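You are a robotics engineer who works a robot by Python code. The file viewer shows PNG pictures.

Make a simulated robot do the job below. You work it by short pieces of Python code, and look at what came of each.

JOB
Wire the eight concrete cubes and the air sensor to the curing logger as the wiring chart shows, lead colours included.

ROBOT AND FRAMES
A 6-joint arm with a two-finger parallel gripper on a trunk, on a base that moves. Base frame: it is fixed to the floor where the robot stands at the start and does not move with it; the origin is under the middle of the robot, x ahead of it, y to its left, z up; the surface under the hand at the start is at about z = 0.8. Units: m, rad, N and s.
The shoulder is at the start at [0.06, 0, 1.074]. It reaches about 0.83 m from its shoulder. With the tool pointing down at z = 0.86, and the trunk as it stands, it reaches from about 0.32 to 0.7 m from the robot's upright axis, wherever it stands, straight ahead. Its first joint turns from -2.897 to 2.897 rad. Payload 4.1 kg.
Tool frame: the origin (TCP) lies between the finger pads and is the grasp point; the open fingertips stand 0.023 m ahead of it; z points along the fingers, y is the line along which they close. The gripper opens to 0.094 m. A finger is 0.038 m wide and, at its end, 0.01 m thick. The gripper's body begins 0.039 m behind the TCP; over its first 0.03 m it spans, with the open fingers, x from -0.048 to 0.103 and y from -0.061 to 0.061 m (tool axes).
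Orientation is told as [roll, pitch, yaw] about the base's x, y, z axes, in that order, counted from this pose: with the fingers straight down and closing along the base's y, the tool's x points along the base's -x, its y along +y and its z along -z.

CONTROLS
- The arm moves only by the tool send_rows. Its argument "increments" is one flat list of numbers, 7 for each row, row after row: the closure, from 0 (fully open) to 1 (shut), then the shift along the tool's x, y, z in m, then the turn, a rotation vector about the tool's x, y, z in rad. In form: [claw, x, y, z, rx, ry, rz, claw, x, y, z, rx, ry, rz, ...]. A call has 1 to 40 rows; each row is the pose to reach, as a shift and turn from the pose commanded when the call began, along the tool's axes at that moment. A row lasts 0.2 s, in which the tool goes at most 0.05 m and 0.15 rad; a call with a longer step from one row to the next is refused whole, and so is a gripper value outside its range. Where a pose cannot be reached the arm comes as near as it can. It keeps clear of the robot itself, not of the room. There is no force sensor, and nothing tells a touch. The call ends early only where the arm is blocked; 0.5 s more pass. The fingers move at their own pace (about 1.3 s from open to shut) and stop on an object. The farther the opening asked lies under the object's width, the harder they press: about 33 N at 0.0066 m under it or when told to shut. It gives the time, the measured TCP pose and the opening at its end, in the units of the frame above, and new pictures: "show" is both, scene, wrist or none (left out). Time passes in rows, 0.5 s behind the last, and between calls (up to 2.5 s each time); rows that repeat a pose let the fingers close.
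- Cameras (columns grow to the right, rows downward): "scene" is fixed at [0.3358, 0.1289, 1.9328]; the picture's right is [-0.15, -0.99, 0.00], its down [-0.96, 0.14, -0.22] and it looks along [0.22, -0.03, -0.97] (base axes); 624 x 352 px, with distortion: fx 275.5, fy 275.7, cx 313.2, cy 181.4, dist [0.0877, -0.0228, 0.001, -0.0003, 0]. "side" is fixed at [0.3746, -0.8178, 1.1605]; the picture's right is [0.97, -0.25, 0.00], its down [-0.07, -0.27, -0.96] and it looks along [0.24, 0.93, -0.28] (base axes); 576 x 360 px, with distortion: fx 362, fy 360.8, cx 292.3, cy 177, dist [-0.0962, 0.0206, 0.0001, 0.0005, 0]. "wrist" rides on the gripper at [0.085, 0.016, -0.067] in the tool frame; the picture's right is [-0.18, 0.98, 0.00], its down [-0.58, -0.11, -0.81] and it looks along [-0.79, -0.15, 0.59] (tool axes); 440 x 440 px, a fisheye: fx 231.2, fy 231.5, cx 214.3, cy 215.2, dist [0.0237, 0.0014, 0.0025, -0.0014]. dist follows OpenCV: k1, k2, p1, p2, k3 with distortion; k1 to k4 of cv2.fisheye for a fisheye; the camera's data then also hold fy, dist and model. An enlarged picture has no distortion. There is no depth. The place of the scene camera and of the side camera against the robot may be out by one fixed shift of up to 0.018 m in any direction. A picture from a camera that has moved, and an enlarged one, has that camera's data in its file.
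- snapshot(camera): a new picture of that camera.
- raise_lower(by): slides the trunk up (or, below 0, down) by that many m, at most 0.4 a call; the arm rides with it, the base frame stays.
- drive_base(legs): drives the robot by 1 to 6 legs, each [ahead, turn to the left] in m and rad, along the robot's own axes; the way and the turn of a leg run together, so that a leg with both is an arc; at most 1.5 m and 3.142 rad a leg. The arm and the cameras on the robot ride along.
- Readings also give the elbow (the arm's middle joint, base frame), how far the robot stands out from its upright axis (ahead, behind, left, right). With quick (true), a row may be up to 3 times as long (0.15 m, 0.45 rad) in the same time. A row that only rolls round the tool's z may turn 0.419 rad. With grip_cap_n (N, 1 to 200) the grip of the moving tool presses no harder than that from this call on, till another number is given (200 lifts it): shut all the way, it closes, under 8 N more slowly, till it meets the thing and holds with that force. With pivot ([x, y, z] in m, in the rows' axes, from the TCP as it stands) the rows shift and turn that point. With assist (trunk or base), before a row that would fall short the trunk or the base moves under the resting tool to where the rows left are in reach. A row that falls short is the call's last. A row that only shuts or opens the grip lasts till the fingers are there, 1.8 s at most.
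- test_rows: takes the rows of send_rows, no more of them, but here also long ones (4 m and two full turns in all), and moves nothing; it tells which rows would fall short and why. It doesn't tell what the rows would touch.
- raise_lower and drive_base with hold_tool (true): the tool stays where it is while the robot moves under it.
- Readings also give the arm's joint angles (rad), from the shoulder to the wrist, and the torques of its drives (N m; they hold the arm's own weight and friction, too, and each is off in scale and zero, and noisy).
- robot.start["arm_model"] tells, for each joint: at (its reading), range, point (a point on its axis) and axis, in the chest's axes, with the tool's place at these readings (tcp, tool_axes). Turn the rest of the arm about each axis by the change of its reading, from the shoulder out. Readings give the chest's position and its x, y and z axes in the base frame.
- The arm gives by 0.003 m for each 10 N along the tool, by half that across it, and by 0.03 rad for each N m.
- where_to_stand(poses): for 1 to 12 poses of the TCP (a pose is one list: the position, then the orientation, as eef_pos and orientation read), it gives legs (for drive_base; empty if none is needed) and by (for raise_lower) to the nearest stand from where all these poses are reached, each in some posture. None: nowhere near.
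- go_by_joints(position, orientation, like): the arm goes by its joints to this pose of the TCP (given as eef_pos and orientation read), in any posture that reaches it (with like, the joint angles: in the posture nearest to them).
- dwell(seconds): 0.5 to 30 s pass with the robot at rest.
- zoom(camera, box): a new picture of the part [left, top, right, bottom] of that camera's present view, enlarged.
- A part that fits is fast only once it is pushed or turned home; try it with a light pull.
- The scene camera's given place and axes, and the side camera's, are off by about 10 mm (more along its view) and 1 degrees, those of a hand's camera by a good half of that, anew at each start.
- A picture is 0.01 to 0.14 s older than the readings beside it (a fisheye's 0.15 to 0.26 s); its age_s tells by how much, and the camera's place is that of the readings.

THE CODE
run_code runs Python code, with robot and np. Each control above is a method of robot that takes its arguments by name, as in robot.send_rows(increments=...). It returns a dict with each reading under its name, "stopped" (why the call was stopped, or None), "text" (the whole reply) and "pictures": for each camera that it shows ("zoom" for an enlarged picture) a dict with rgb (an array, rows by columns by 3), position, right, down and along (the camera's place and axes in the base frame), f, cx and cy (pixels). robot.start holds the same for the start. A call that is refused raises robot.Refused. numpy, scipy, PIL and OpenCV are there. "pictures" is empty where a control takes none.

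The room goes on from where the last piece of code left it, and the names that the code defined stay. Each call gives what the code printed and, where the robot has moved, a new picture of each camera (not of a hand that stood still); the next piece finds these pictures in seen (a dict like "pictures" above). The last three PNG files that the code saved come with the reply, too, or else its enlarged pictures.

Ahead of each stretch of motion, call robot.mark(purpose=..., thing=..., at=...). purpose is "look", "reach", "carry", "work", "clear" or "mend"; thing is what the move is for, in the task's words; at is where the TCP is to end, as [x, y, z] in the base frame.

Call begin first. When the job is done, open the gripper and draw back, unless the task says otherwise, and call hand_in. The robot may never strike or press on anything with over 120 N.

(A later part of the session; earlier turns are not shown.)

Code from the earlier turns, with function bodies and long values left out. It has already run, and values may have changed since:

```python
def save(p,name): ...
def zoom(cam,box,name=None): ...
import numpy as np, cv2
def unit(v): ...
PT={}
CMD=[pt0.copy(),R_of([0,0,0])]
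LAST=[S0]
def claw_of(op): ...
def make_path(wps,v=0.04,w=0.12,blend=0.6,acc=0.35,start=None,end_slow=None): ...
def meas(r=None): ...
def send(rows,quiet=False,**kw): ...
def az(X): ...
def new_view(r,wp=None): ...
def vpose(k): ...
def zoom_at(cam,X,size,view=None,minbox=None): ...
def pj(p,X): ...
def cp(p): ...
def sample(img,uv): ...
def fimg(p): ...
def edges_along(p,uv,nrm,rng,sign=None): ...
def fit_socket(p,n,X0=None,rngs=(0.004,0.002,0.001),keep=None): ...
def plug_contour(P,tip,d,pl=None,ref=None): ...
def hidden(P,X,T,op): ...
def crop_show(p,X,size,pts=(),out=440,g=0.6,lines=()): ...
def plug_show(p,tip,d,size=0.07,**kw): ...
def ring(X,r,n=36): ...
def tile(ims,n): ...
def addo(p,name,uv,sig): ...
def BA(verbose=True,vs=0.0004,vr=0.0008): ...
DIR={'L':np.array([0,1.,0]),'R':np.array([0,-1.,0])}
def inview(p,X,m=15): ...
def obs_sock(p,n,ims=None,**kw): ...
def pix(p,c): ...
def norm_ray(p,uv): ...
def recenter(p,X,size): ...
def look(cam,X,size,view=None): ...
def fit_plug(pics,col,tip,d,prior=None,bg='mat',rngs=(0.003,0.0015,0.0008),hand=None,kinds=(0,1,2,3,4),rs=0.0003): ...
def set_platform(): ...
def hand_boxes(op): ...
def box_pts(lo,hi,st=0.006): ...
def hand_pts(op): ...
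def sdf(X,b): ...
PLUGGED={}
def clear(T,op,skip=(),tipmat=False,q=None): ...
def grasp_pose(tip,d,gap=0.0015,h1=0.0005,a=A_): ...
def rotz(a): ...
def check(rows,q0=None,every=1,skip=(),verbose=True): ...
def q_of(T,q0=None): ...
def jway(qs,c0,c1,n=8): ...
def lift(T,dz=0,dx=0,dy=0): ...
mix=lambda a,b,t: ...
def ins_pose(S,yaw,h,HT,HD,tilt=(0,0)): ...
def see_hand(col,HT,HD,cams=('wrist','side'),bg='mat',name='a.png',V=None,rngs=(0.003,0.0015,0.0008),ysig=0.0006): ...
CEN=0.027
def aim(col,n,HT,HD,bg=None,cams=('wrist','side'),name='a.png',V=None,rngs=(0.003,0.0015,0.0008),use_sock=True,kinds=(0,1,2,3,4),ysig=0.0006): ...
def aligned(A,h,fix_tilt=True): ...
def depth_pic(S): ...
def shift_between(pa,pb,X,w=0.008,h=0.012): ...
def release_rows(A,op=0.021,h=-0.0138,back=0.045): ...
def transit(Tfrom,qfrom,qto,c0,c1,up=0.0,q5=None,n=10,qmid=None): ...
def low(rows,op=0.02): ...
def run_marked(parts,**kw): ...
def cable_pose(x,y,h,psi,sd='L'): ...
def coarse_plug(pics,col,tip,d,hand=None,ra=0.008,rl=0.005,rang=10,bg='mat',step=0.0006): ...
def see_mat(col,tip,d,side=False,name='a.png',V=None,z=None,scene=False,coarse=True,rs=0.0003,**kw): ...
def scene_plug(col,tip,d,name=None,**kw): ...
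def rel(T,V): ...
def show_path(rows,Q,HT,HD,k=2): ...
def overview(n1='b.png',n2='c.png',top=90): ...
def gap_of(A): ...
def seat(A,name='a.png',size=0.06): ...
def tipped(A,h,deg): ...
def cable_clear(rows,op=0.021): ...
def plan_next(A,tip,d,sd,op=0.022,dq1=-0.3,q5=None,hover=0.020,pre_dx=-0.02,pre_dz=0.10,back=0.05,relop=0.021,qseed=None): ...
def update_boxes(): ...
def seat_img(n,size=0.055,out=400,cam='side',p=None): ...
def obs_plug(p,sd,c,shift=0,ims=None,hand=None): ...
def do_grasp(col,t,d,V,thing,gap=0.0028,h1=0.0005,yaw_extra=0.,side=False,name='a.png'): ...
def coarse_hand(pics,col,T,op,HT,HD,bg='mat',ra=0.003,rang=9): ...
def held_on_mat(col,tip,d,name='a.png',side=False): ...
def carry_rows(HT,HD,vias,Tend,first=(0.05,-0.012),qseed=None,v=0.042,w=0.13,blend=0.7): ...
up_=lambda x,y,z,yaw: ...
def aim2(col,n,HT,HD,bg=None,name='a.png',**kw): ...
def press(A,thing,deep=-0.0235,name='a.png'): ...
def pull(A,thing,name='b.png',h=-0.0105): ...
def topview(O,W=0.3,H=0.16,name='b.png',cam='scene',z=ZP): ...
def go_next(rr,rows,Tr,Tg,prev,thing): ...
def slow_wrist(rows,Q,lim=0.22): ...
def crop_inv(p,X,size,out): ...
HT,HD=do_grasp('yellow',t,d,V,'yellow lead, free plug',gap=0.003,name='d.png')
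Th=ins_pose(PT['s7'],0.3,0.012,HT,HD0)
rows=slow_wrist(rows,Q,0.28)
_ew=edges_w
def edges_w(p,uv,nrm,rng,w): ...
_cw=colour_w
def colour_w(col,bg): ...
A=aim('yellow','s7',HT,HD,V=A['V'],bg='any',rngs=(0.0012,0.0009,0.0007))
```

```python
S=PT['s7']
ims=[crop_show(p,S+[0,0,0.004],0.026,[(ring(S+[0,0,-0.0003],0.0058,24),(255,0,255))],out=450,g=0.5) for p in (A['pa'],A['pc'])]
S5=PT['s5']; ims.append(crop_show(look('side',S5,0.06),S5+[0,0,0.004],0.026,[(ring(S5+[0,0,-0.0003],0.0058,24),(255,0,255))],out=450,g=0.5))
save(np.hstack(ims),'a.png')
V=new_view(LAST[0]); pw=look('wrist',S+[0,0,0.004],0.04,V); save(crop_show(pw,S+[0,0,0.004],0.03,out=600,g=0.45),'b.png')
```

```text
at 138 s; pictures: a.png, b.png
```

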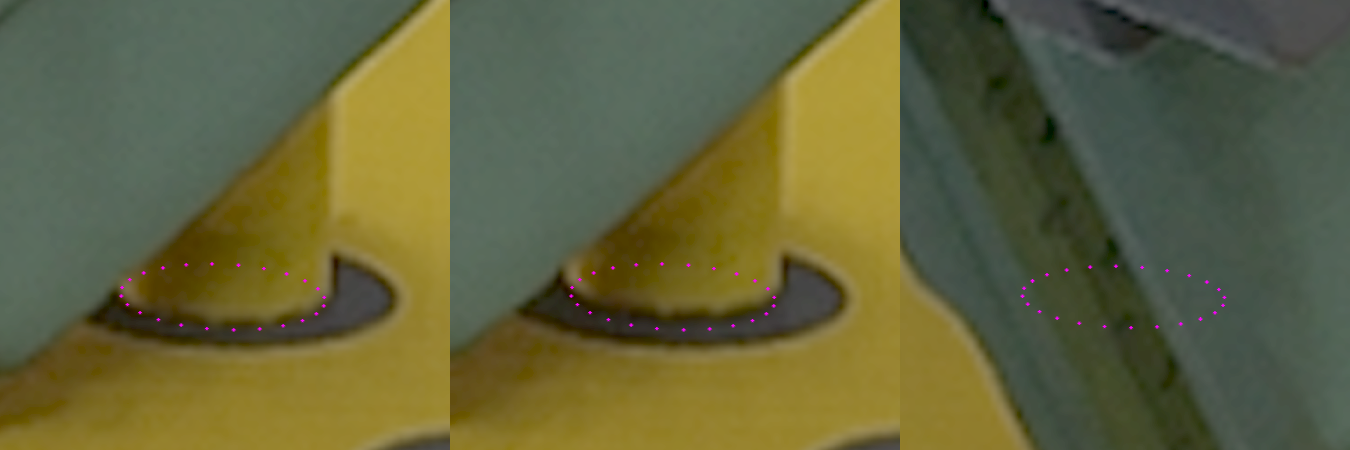

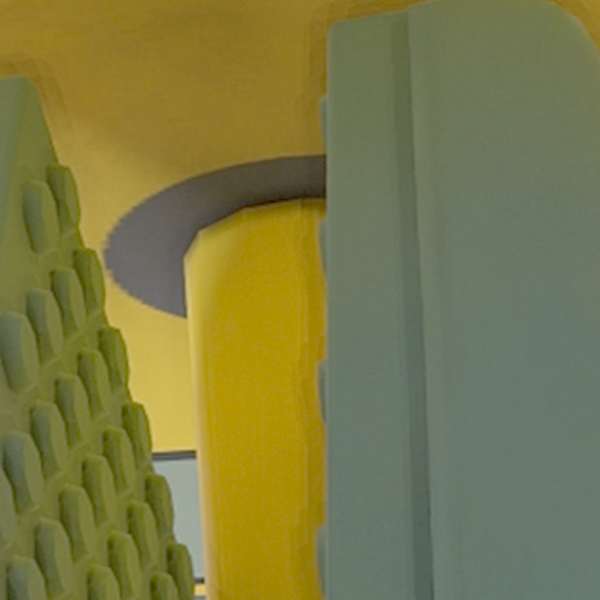

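```python
robot.mark(purpose='work',thing='press yellow plug in channel 7 home',at=list(map(float,aligned(A,-0.014)[0])))
r=send(make_path([(*aligned(A,-0.022),1.0,0.12)],blend=0.4)); pa2=look('side',S,0.06)
def pull(A,thing,name='b.png',h=-0.012):
    robot.mark(purpose='work',thing='light pull on '+thing,at=list(map(float,aligned(A,h)[0])))
    r=send([(1.0,*aligned(A,-0.018)),(1.0,*aligned(A,-0.0145)),(1.0,*aligned(A,-0.0128)),(1.0,*aligned(A,h))]); A['pc']=seat(A,name); print('rose in pull',round((meas()[0][2]-A['zp'])*1000,1))
pc0=A['pc']; pull(A,'yellow plug in channel 7')
ims=[crop_show(p,S+[0,0,0.004],0.026,[(ring(S+[0,0,-0.0003],0.0058,24),(255,0,255))],out=340,g=0.5) for p in (A['pa'],pc0,pa2,A['pc'])]
save(np.hstack(ims),'a.png')
```

```text
t 138.7 rows 4 pos [0.7058 0.0279 0.8928] err mm [ 0.4 -0.1  7.9] rot err deg [ 0.17 -0.77  0.23] open 0.0104 
  q [0.873, 0.691, 0.0, 1.995, 1.646, 0.246, -2.122] tau [0.38, -8.96, 0.25, -2.07, -0.18, -0.34, -0.06] chest z 1.113
t 139.5 rows 4 pos [0.7061 0.028  0.8932] err mm [ 0.7  0.  -1.7] rot err deg [-0.07 -0.01  0.12] open 0.0104 
  q [0.869, 0.684, 0.0, 1.993, 1.56, 0.239, -2.033] tau [-0.32, -16.99, 0.34, -6.02, 0.01, 0.39, -0.06] chest z 1.1126
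tip by hand pose, rel socket [  0.9   0.1 -14.5]
rose in pull -0.4
at 140 s; pictures: scene, wrist, side, b.png, a.png
```

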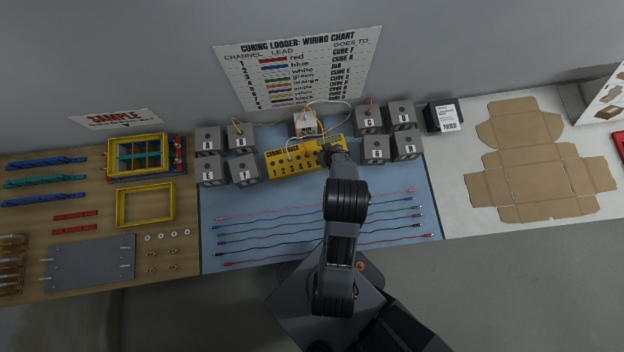

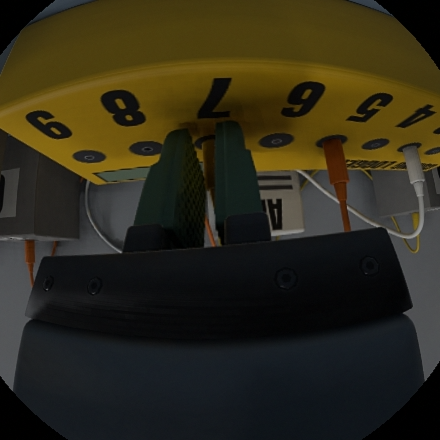

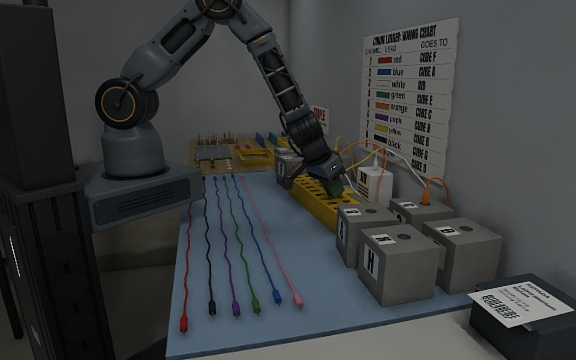

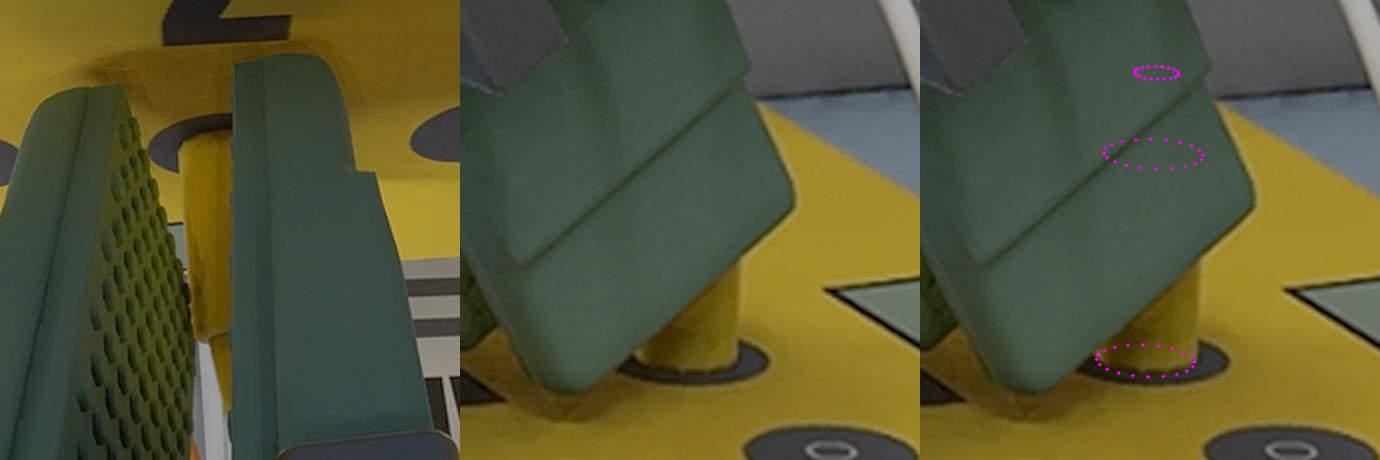

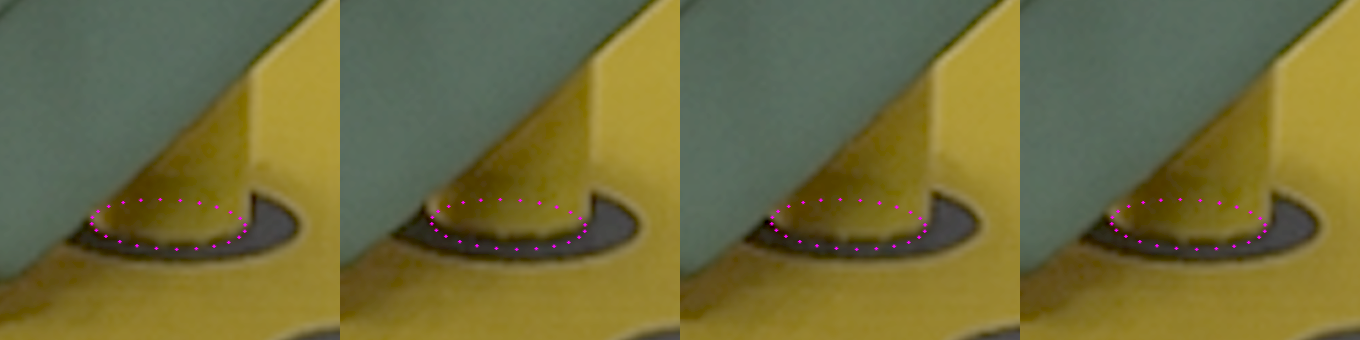

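```python
PLUGGED['s7']='yellow'
def plan_next(A,tip,d,sd,op=0.020,dq1=-0.2,q5=None,hover=0.020,pre_dx=0.0,pre_dz=0.08,relop=0.019,qseed=None,front=0.07,upz=0.07):
    rr,Tr,c=release_rows(A,op=relop,back=0.035); T0_=aligned(A,-0.0138); u=unit([-T0_[1][0,2],-T0_[1][1,2],0]); Tr2=(T0_[0]+front*u+[0,0,upz],T0_[1])
    q1=q_of(Tr); qr=q_of(Tr2,q1); Tg=grasp_pose(tip,d,gap=0.003); sg=1 if sd=='L' else -1
    pre=lift(Tg,pre_dz,pre_dx); azm=np.arctan2(pre[0][1]-0.094,pre[0][0]-0.223)
    qp=q_of(pre,qseed or [0.6466-azm+sg*0.35,0.75,0,2.1,sg*2.2,0.9,sg*0.2])
    qm=(qr+qp)/2; qm[1]+=dq1
    if q5 is not None: qm[5]=q5
    cl=claw_of(op)
    rows=make_path([(*Tr,c,0.5),(*Tr2,c)]+jway([qr,qm,qp],c,cl,12)+[(*lift(Tg,hover),cl,0.6)],start=(rr[-1][1],rr[-1][2],c),v=0.045,w=0.135,blend=0.7)
    Q=check(rows[2:],q0=LAST[0]['joint angles'],skip=[A['n']]); print('low over back',cable_clear(rows)); print('final clear',clear(Tg,op))
    for (c_,p,R),q in list(zip(rows[2:],Q[1:]))[::3]: print(p,R[:,2].round(2),q.round(2))
    return rr,rows,Tr,Tg,Q
t,d=scene_plug('pink',PT['pLpink']+CEN*DIR['L'],DIR['L'])
rr,rows,Tr,Tg,Q=plan_next(A,t,d,'L',op=0.019,dq1=-0.15)
```

```text
pink scene: tip [0.5179 0.5148 0.8056] dir [-0.0058  1.     -0.0001] [('scene', 42, 40, 0.07, 5.53)]
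rows 24 step 0.033 0.138 max dq [0.06 0.12 0.09 0.16 0.04 0.14] limit margin [1.94 1.1  0.34 0.75 1.06 0.97] min|q5| 0.24 clear (21.4, 'F', 'tip-', 12) q end [0.01 0.96 0.   2.01 2.11 0.95 0.17]
low over back [0.865 0.876 0.897 0.929   nan   nan 0.95  0.946 0.945 0.942 0.957 0.961   nan   nan   nan   nan   nan   nan   nan   nan   nan   nan   nan   nan   nan   nan]
final clear [(10.4, 'mat', 'sidebox'), (55.0, 'mat', 'wrist'), (58.8, 'F', 'wrist')]
[0.6858 0.0225 0.9258] [ 0.47  0.13 -0.87] [ 0.89  0.56  0.    2.08  1.4   0.25 -1.89]
[0.6487 0.0533 0.965 ] [ 0.47  0.23 -0.85] [ 0.88  0.39  0.    2.23  1.34  0.34 -1.63]
[0.658  0.1445 0.9663] [ 0.43  0.41 -0.8 ] [ 0.71  0.42  0.    2.2   1.48  0.45 -1.26]
[0.6498 0.2324 0.963 ] [ 0.36  0.57 -0.74] [ 0.54  0.48  0.    2.18  1.61  0.56 -0.9 ]
[0.626  0.3141 0.9545] [ 0.26  0.7  -0.67] [ 0.38  0.55  0.    2.15  1.74  0.66 -0.54]
[0.589  0.3861 0.9402] [ 0.15  0.79 -0.6 ] [ 0.22  0.63  0.    2.13  1.87  0.76 -0.2 ]
[0.5415 0.4457 0.9192] [ 0.04  0.85 -0.53] [0.07 0.73 0.   2.11 1.99 0.86 0.13]
[0.5182 0.4684 0.8643] [-0.    0.87 -0.5 ] [0.01 0.91 0.   2.03 2.1  0.94 0.19]
at 140 s; pictures: 398_zoom.png
```

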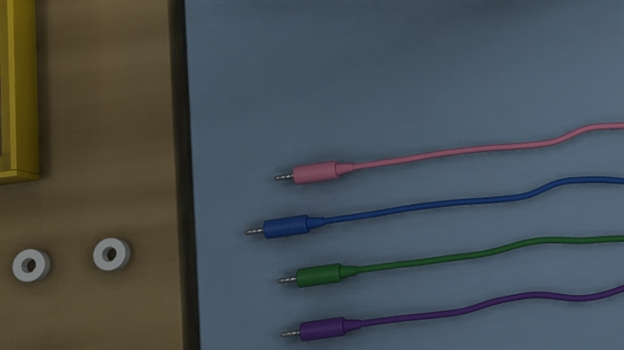

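```python
def plan_next(A,tip,d,sd,op=0.020,dq1=-0.2,dq3=0.0,q5=None,hover=0.020,pre_dx=0.0,pre_dz=0.08,relop=0.019,qseed=None,front=0.07,upz=0.07):
    rr,Tr,c=release_rows(A,op=relop,back=0.035); T0_=aligned(A,-0.0138); u=unit([-T0_[1][0,2],-T0_[1][1,2],0]); Tr2=(T0_[0]+front*u+[0,0,upz],T0_[1])
    q1=q_of(Tr); qr=q_of(Tr2,q1); Tg=grasp_pose(tip,d,gap=0.003); sg=1 if sd=='L' else -1
    pre=lift(Tg,pre_dz,pre_dx); azm=np.arctan2(pre[0][1]-0.094,pre[0][0]-0.223)
    qp=q_of(pre,qseed or [0.6466-azm+sg*0.35,0.75,0,2.1,sg*2.2,0.9,sg*0.2])
    qm=(qr+qp)/2; qm[1]+=dq1; qm[3]+=dq3
    if q5 is not None: qm[5]=q5
    cl=claw_of(op)
    rows=make_path([(*Tr,c,0.5),(*Tr2,c)]+jway([qr,qm,qp],c,cl,12)+[(*lift(Tg,hover),cl,0.6)],start=(rr[-1][1],rr[-1][2],c),v=0.045,w=0.135,blend=0.7)
    Q=check(rows[2:],q0=LAST[0]['joint angles'],skip=[A['n']]); print('low over back',cable_clear(rows)); print('final clear',clear(Tg,op))
    for (c_,p,R),q in list(zip(rows[2:],Q[1:]))[::3]: print(p,R[:,2].round(2),q.round(2))
    return rr,rows,Tr,Tg,Q
rr,rows,Tr,Tg,Q=plan_next(A,t,d,'L',op=0.019,dq1=-0.2,dq3=0.25)
r=go_next(rr,rows,Tr,Tg,'yellow plug in channel 7','pink lead, left plug')
t,d,V=see_mat('pink',t,d)
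save(np.hstack([seat_img(n,out=340) for n in ('s7','s5','s3','sAIR')]),'b.png')
```

```text
rows 24 step 0.034 0.135 max dq [0.05 0.11 0.09 0.15 0.04 0.14] limit margin [1.93 1.1  0.26 0.75 1.06 0.97] min|q5| 0.24 clear (30.4, 'mat', 'sidebox', 23) q end [0.01 0.96 0.   2.01 2.11 0.95 0.17]
low over back [0.865 0.875 0.895 0.927   nan   nan   nan   nan   nan   nan   nan   nan   nan   nan   nan   nan   nan   nan   nan   nan   nan   nan   nan   nan   nan   nan]
final clear [(10.4, 'mat', 'sidebox'), (55.0, 'mat', 'wrist'), (58.8, 'F', 'wrist')]
[0.687  0.0229 0.9245] [ 0.47  0.13 -0.87] [ 0.89  0.57  0.    2.07  1.41  0.25 -1.89]
[0.6343 0.0511 0.9584] [ 0.45  0.22 -0.87] [ 0.89  0.38  0.    2.26  1.33  0.34 -1.65]
[0.6218 0.137  0.9507] [ 0.38  0.39 -0.84] [ 0.73  0.4   0.    2.3   1.46  0.44 -1.3 ]
[0.605  0.2173 0.9443] [ 0.3   0.54 -0.78] [ 0.56  0.45  0.    2.3   1.6   0.54 -0.94]
[0.5848 0.2935 0.9378] [ 0.21  0.67 -0.72] [ 0.4   0.51  0.    2.27  1.73  0.65 -0.59]
[0.5611 0.3672 0.9289] [ 0.12  0.76 -0.63] [ 0.24  0.61  0.    2.22  1.86  0.75 -0.23]
[0.532  0.439  0.9152] [ 0.03  0.84 -0.54] [0.07 0.72 0.   2.14 1.99 0.86 0.13]
[0.5182 0.4684 0.8637] [-0.    0.87 -0.5 ] [0.01 0.91 0.   2.03 2.1  0.94 0.19]
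t 140.9 rows 3 pos [0.7056 0.0279 0.8941] err mm [ 0.2 -0.1  1. ] rot err deg [-0.07 -0.01  0.17] open 0.0187 
  q [0.869, 0.682, 0.0, 1.995, 1.555, 0.237, -2.028] tau [0.42, -15.42, 0.5, -5.4, -0.02, 0.32, -0.05] chest z 1.1136
t 146.4 rows 26 pos [0.5185 0.4693 0.8476] err mm [ 0.3  0.9 -0.9] rot err deg [0.1  0.09 0.09] open 0.0187 
  q [0.007, 0.963, 0.0, 2.007, 2.112, 0.955, 0.171] tau [-0.07, -16.16, 0.43, -3.25, 0.18, 0.94, -0.15] chest z 1.1136
tip [0.5198 0.5129 0.8056] dir [-0.0068  1.     -0.0001] [('wrist', 35, 32, 0.04, 5.79)] 
 in tool: tip [-13.9   1.4  60. ] dir [ 0.4969 -0.      0.8678] pose-cmd [ 0.7 -0.6 -1. ]
at 146 s; pictures: scene, wrist, side, a.png, b.png
```

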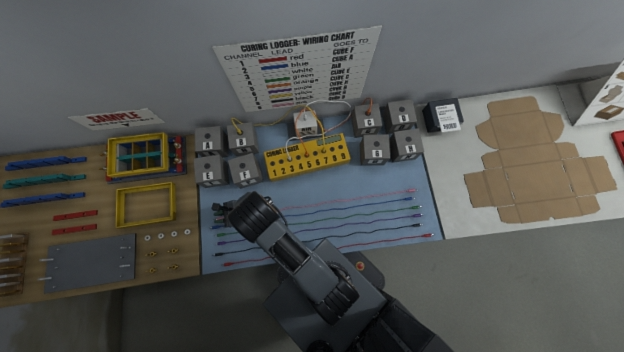

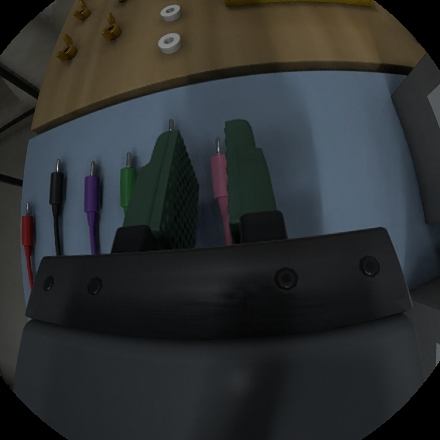

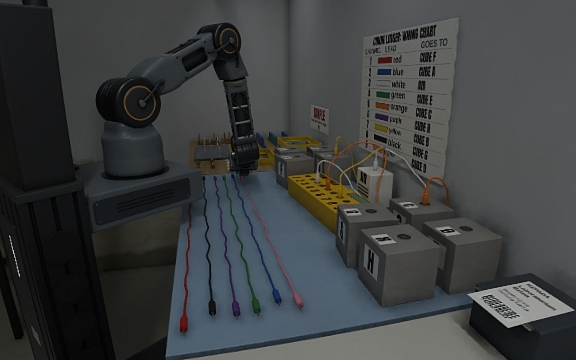

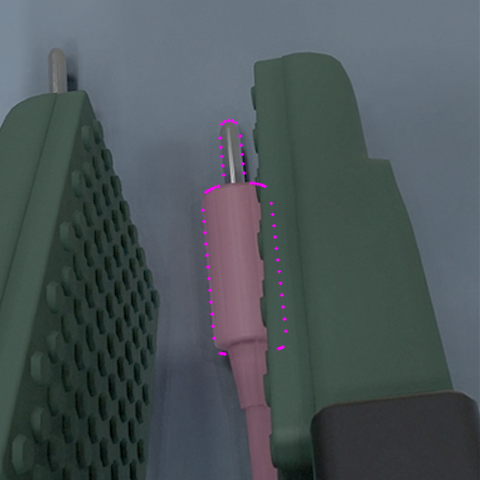

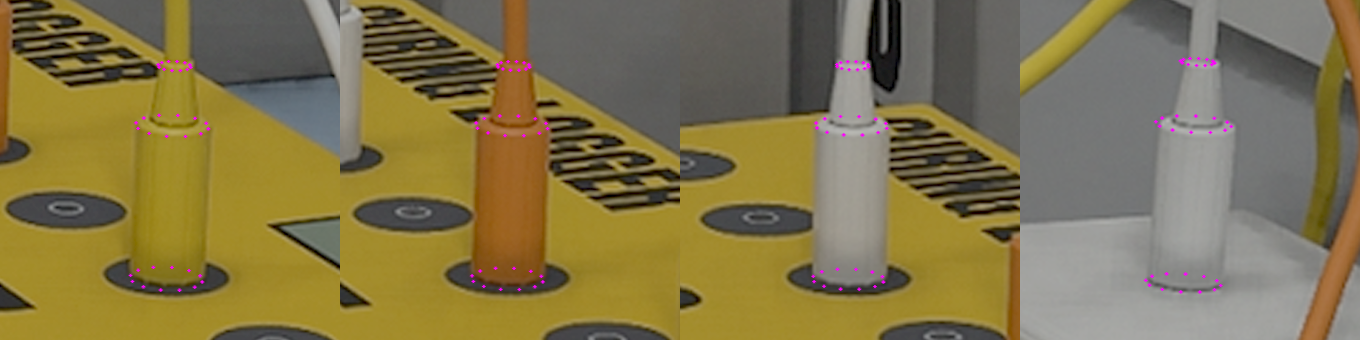

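```python
HT,HD=do_grasp('pink',t,d,V,'pink lead, left plug',gap=0.0028,name='d.png')
assert 0.009<LAST[0]['opening']<0.012
HD0=unit([0.5,0.5*HD[1],0.866])
Th=ins_pose(PT['sD'],-0.55,0.012,HT,HD0)
rows,Q=carry_rows(HT,HD0,[(0.24,0.0,-0.08),up_(0.59,-0.14,1.10,-0.6),up_(0.74,-0.29,1.05,-0.58)],Th); show_path(rows,Q,HT,HD,3)
robot.mark(purpose='carry',thing='pink lead plug to cube D',at=list(map(float,Th[0])))
r=send(rows)
A=aim2('pink','sD',HT,HD)
overview()
```

```text
clear [(10.4, 'mat', 'sidebox'), (55.0, 'mat', 'wrist'), (57.0, 'F', 'wrist')]
t 148.3 rows 6 pos [0.5194 0.4666 0.8296] err mm [-0.3 -0.5  0.5] rot err deg [ 0.16  0.   -0.  ] open 0.0099 
  q [0.012, 1.021, 0.0, 1.972, 2.121, 0.967, 0.147] tau [0.09, -16.38, 0.39, -2.92, 0.07, 1.02, -0.11] chest z 1.1135
[('wrist', 21, 20, 0.03, 5.86)] in tool: tip [ 3.2  0.2 53. ] dir [0.4971 0.0069 0.8676] gap 4.0 pose-cmd [ 0.8 -0.9  0.1]
rows 33 step 0.042 0.13 max dq [0.08 0.14 0.16 0.16 0.03 0.07] limit margin [1.58 0.9  0.35 0.74 1.04 2.56] min|q5| 0.54 clear (30.2, 'D', 'tip+', 32) q end [ 1.21  1.16  0.    0.8   0.01  0.66 -0.02]
[0.519 0.515 0.808] [ 0.  1. -0.] [0.01 1.02 0.   1.98 2.12 0.96 0.15]
[0.515 0.506 0.882] [-0.01  1.    0.01] [0.03 0.78 0.   2.11 2.04 0.93 0.25]
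[0.55  0.436 0.97 ] [-0.08  0.99 -0.06] [0.22 0.47 0.   2.19 1.64 0.87 0.41]
[0.59  0.321 1.004] [-0.12  0.94 -0.31] [0.46 0.26 0.   2.21 1.19 0.8  0.43]
[0.618 0.195 1.02 ] [-0.08  0.8  -0.59] [0.68 0.12 0.   2.21 0.81 0.74 0.37]
[0.626 0.063 1.042] [-0.02  0.55 -0.83] [0.89 0.02 0.   2.19 0.45 0.67 0.28]
[ 0.608 -0.068  1.075] [ 0.01  0.21 -0.98] [ 1.08 -0.06  0.    2.17  0.12  0.61  0.17]
[ 0.627 -0.177  1.087] [ 0.  0. -1.] [ 1.23  0.09  0.    2.   -0.01  0.54  0.02]
[ 0.712 -0.262  1.059] [ 0.  0. -1.] [ 1.28  0.47  0.    1.55  0.04  0.59 -0.08]
[ 0.799 -0.297  0.99 ] [ 0.  0. -1.] [ 1.25  0.86  0.    1.12  0.03  0.64 -0.06]
[ 0.846 -0.302  0.921] [ 0.  0. -1.] [ 1.21  1.14  0.    0.8   0.01  0.68 -0.02]
t 155.1 rows 33 pos [ 0.8264 -0.2896  0.9607] err mm [ 0.5 -0.1  1.5] rot err deg [ 0.13  0.03 -0.17] open 0.0101 
  q [1.216, 1.161, 0.0, 0.789, 0.012, 0.667, -0.024] tau [0.38, -22.62, 0.44, -8.09, 0.05, -0.66, -0.14] chest z 1.1136
socket n 72 r 11.59 rms 0.06 view shift [2.1 0.1 2.2]
tip-socket mm [ 1.59  0.26 15.92] dir [ 0.0072  0.0138 -0.9999] [('wrist', 22, 22, 0.05, 5.75), ('side', 21, 18, 0.07, 5.85)] 
 in tool: tip [ 3.9  0.7 51.9] dir [0.4993 0.0158 0.8663] pose-cmd [ 2.3 -0.9  3.4]
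gap 3.3
at 155 s; pictures: scene, wrist, side, a.png, b.png, c.png
```

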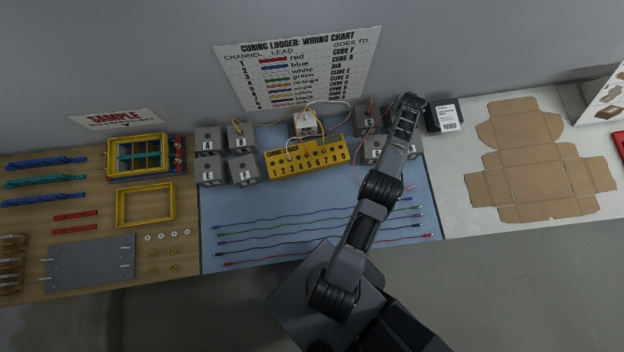

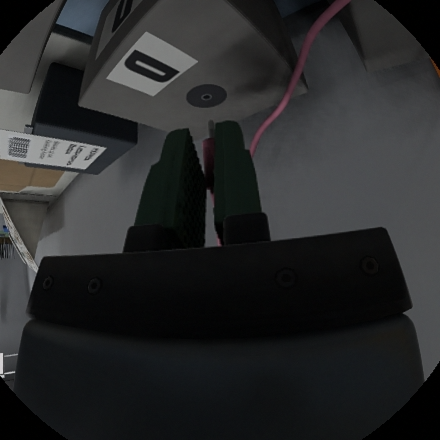

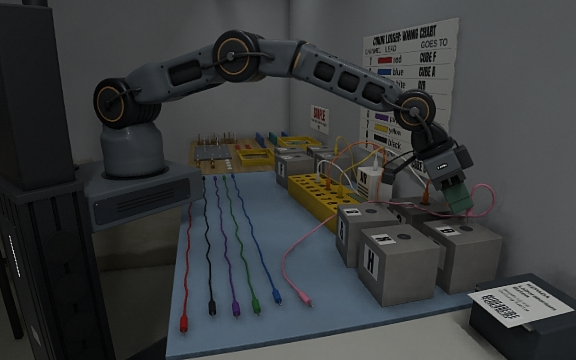

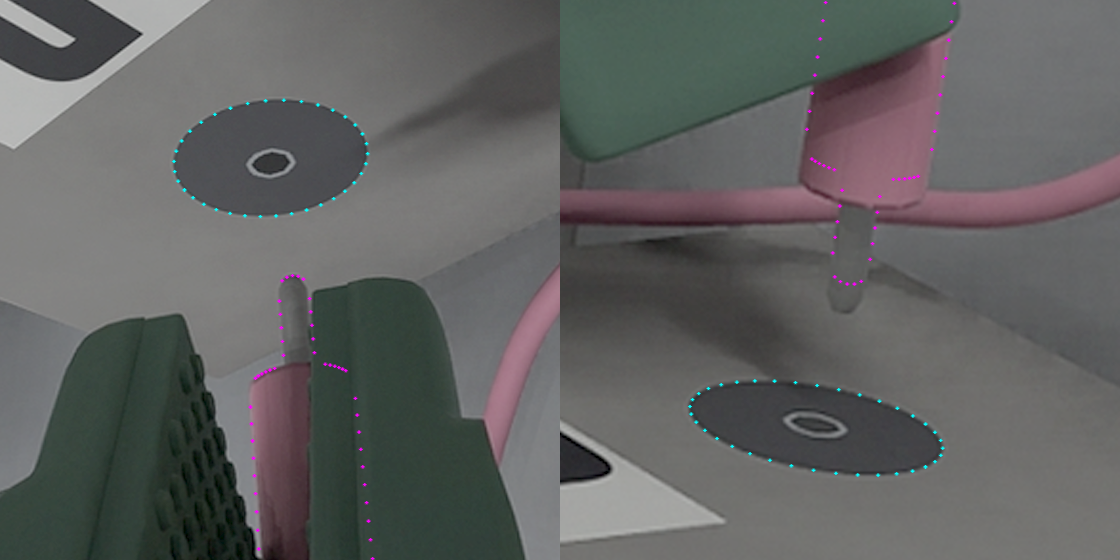

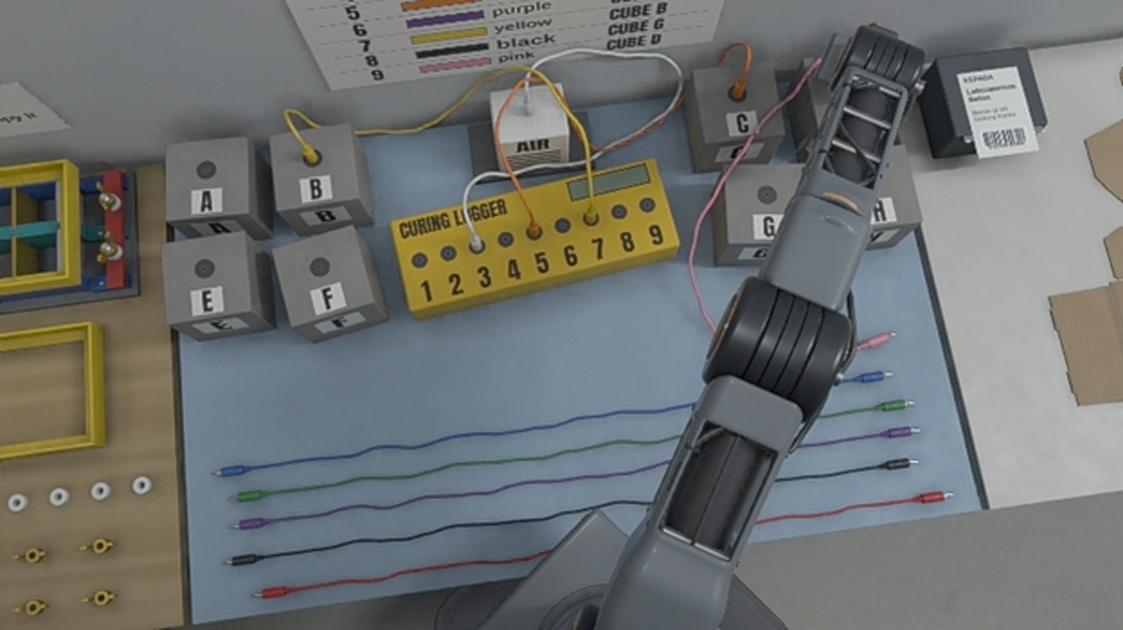

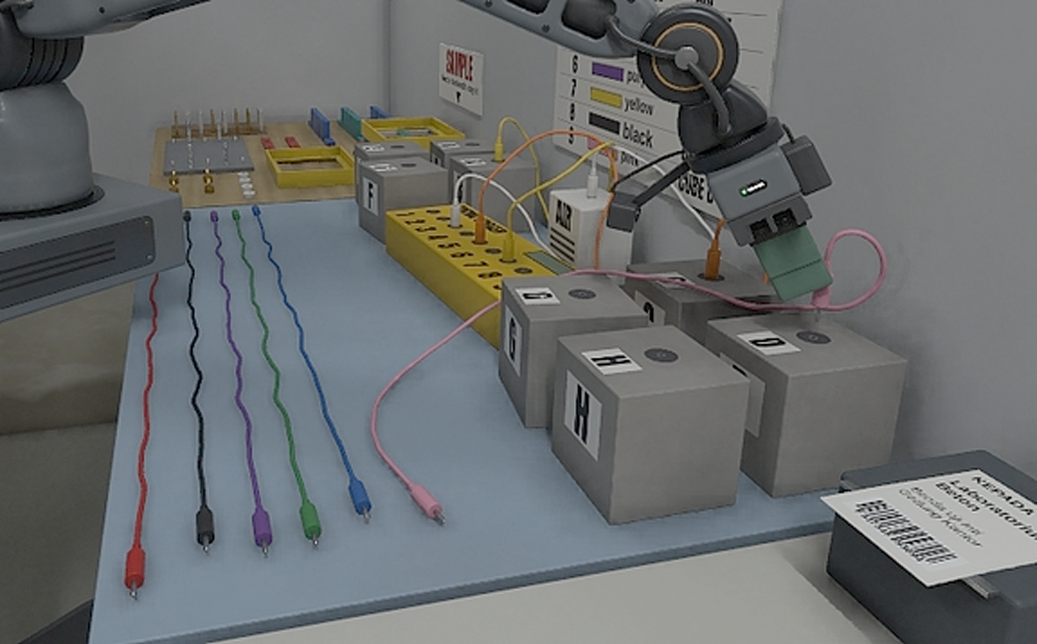

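```python
A=aim2('pink','sD',HT,HD)
print({k:(np.round(v,4) if isinstance(v,np.ndarray) and v.size<20 else type(v)) for k,v in A.items()})
```

```text
socket n 72 r 11.59 rms 0.07 view shift [2.1 0.1 2.2]
tip-socket mm [ 1.6   0.24 15.88] dir [ 0.0084  0.0132 -0.9999] [('wrist', 22, 22, 0.06, 5.74), ('side', 24, 17, 0.13, 5.85)] 
 in tool: tip [ 3.9  0.7 52. ] dir [0.4982 0.0159 0.8669] pose-cmd [ 2.3 -0.9  3.4]
gap 3.4
{'t': array([ 0.8478, -0.3017,  0.9157]), 'd': array([ 0.0084,  0.0132, -0.9999]), 'ht': array([0.0039, 0.0007, 0.052 ]), 'hd': array([0.4982, 0.0159, 0.8669]), 'V': <class 'int'>, 'n': <class 'str'>, 'col': <class 'str'>, 'cmd': <class 'tuple'>}
at 155 s; pictures: a.png
```

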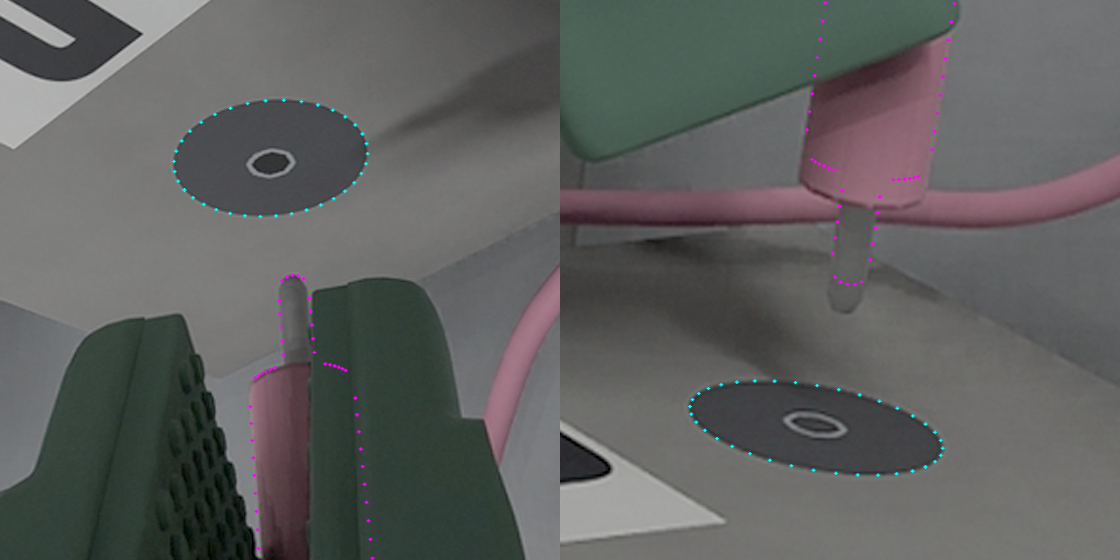

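```python
import inspect
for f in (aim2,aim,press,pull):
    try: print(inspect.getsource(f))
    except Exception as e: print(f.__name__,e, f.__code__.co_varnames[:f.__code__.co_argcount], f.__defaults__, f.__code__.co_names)
print(PT['sD'],PT['sC'],PT['sB'],PT['sH'],PT['sG'])
print(CMD)
print(LAST[0]['text'][:1500])
```

```text
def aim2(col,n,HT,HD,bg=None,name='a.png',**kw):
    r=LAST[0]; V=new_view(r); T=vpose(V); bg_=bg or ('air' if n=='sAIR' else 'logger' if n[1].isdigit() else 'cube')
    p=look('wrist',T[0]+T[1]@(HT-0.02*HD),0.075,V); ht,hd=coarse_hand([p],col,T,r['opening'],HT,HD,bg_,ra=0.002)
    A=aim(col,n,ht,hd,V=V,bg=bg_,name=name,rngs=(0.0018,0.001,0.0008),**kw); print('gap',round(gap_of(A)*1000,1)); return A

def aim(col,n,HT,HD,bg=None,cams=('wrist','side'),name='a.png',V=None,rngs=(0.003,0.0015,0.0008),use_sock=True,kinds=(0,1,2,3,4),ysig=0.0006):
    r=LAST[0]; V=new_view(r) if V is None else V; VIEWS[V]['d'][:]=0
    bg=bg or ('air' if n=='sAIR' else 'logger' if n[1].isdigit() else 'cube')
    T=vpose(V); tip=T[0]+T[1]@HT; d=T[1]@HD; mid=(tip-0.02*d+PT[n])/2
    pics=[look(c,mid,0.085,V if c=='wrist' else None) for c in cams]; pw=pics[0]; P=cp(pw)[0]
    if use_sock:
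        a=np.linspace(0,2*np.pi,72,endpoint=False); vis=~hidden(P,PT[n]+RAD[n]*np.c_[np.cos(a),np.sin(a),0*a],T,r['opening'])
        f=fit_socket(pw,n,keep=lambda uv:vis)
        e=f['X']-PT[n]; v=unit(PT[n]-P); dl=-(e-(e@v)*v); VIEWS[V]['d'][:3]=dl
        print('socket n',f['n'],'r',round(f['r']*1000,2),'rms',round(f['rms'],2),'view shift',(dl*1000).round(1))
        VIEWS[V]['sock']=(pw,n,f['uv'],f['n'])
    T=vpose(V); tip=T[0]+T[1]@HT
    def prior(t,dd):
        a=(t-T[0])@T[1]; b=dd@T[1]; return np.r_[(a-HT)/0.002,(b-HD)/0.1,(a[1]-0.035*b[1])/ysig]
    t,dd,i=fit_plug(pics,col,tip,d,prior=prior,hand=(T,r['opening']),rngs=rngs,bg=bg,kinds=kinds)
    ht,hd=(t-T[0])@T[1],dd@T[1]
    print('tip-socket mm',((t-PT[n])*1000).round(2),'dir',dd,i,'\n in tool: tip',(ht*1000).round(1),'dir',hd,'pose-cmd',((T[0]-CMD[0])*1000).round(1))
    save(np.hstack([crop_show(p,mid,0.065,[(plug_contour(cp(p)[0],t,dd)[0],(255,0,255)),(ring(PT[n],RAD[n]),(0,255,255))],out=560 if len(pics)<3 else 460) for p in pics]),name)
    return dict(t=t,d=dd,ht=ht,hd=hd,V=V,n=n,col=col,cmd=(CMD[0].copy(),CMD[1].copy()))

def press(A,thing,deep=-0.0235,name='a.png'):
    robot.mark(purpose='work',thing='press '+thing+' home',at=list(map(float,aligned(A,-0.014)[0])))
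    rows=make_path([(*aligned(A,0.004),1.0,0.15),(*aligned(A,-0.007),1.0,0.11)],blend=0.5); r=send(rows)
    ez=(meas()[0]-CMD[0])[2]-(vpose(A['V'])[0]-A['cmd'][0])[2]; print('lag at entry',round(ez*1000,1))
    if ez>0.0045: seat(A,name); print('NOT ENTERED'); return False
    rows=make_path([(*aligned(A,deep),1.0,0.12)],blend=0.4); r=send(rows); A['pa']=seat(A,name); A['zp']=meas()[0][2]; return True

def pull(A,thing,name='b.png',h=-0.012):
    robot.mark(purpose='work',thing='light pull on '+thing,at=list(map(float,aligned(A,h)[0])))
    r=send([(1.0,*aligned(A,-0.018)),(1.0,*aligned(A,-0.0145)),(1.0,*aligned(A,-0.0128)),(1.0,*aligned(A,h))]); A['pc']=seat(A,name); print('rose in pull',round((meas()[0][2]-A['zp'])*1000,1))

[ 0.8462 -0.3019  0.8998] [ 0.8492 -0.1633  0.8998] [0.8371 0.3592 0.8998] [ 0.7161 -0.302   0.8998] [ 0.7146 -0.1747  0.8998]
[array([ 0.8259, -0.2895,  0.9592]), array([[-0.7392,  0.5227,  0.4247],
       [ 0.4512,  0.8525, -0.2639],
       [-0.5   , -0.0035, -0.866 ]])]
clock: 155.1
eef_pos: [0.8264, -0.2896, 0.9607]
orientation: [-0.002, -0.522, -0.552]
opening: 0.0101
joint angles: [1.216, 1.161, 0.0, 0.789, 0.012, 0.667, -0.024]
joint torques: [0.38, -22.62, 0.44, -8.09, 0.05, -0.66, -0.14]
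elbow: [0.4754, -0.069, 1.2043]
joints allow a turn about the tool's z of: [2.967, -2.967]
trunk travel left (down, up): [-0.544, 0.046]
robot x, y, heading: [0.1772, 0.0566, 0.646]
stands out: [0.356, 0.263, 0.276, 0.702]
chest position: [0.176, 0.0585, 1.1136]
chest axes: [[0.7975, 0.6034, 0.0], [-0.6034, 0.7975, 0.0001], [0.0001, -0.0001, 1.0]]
at 155 s; pictures: none, as the robot has not moved
```

```python
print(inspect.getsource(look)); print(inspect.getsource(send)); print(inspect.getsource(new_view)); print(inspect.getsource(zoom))
r=robot.dwell(seconds=0.5); print(r['text'][:300]); LAST[0]=r
A=aim2('pink','sD',HT,HD)
```

```text
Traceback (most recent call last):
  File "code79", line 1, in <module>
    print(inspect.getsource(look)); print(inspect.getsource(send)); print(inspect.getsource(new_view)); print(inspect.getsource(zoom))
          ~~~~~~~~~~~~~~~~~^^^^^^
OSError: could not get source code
at 155 s; pictures: none, as the robot has not moved
```

```python
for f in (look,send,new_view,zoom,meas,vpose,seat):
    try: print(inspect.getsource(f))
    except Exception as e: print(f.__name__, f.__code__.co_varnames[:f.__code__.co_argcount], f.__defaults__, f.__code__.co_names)
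r=robot.dwell(seconds=0.5); print(r['text'][:300]); LAST[0]=r
A=aim2('pink','sD',HT,HD)
```

```text
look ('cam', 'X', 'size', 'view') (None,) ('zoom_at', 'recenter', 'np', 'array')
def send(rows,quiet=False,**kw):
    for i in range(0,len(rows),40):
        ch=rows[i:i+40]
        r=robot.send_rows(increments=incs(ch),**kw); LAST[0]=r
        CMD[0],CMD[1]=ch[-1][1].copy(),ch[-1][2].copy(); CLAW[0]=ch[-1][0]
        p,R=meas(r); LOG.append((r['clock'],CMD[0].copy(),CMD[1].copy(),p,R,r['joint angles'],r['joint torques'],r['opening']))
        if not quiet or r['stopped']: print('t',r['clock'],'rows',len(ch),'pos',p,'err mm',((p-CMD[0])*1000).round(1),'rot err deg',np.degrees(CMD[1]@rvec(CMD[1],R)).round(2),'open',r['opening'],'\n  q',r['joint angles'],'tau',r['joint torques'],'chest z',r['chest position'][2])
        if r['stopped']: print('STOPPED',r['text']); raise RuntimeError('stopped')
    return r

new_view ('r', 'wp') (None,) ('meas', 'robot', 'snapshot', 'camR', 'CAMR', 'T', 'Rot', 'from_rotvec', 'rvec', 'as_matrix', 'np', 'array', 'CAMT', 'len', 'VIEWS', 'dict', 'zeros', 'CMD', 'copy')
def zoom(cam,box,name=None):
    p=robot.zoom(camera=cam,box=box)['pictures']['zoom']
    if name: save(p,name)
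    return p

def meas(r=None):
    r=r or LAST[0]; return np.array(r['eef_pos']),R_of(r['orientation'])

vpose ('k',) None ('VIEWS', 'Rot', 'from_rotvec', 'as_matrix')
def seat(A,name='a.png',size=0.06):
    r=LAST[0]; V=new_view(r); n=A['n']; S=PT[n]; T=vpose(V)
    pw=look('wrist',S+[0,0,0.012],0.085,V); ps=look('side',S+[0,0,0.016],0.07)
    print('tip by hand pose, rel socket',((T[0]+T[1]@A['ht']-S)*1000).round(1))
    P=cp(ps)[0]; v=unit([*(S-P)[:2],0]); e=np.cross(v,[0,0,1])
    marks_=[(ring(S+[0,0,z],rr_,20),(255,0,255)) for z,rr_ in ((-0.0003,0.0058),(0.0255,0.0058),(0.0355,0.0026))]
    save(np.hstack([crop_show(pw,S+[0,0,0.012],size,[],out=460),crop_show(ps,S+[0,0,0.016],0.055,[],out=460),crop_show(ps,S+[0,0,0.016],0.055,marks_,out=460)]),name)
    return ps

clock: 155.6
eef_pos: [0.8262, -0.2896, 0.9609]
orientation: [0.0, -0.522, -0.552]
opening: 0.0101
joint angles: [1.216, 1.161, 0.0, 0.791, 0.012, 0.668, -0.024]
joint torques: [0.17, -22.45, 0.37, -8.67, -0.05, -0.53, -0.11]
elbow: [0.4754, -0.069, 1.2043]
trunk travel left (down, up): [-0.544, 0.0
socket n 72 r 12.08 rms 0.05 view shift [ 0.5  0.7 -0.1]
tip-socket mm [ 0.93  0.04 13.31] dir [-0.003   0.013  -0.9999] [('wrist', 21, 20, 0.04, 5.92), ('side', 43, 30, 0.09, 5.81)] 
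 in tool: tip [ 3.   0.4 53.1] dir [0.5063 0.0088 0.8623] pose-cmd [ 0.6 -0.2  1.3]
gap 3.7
at 156 s; pictures: scene, wrist, side, a.png
```

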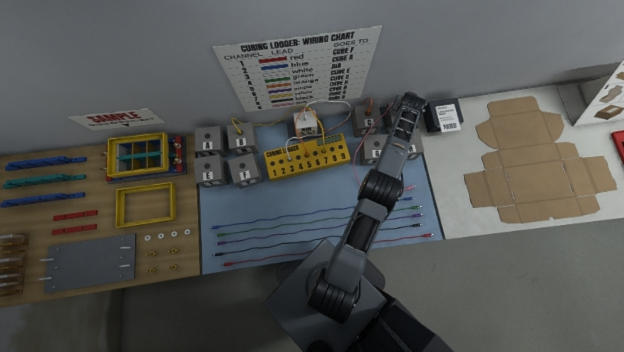

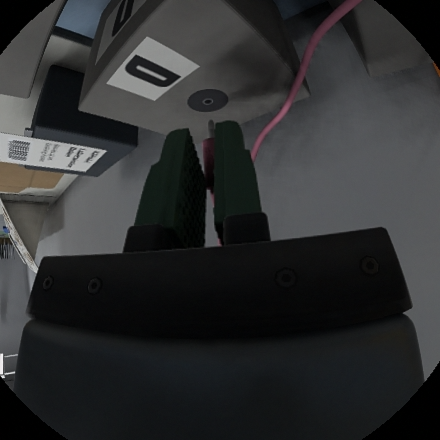

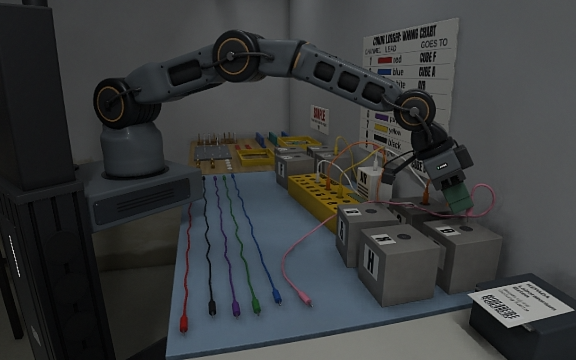

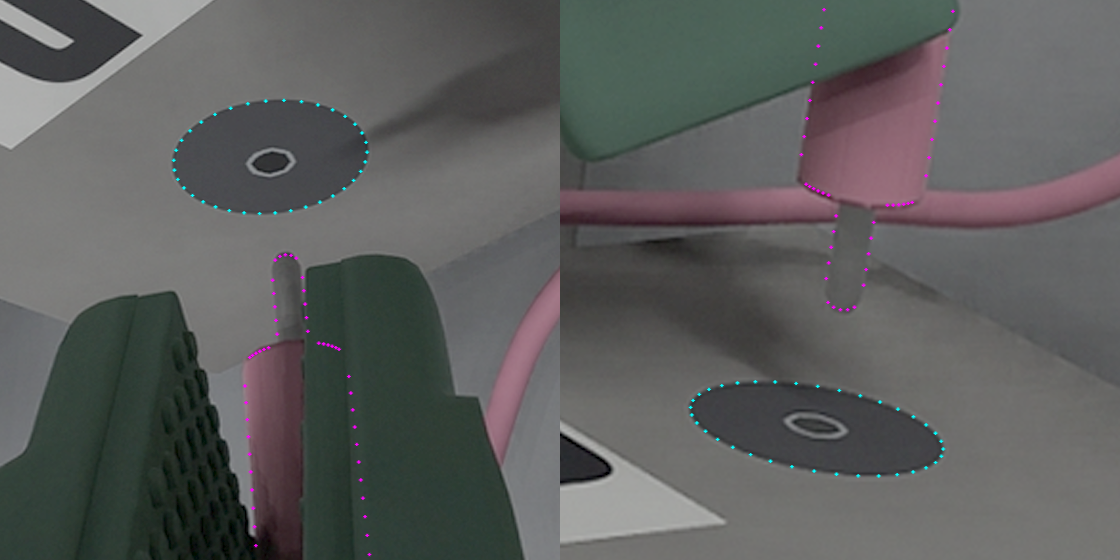

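```python
if press(A,'pink plug in cube D'): pull(A,'pink plug in cube D')
```

```text
t 157.2 rows 6 pos [ 0.8252 -0.2892  0.9403] err mm [ 0.4 -0.2  1.6] rot err deg [ 0.01 -0.08  0.06] open 0.0101 
  q [1.213, 1.18, 0.0, 0.815, -0.007, 0.611, -0.014] tau [0.09, -20.12, 0.34, -7.7, 0.0, -0.39, -0.14] chest z 1.1136
lag at entry 0.3
t 158.5 rows 5 pos [ 0.8252 -0.2892  0.9321] err mm [ 0.4 -0.2  9.9] rot err deg [-0.52 -0.97  0.11] open 0.01 
  q [1.213, 1.196, 0.0, 0.82, -0.003, 0.574, -0.016] tau [0.92, -11.39, 0.38, -1.99, -0.06, 0.64, -0.16] chest z 1.1141
tip by hand pose, rel socket [  0.6  -1.2 -14.5]
t 159.6 rows 4 pos [ 0.825  -0.2891  0.9326] err mm [ 0.2 -0.1 -1.1] rot err deg [ 0.05 -0.11  0.08] open 0.0101 
  q [1.213, 1.194, 0.0, 0.813, -0.003, 0.6, -0.017] tau [1.09, -22.62, 0.35, -7.86, -0.36, -0.19, -0.03] chest z 1.1125
tip by hand pose, rel socket [  0.3  -0.5 -14.2]
rose in pull 0.5
at 160 s; pictures: scene, wrist, side, a.png, b.png
```

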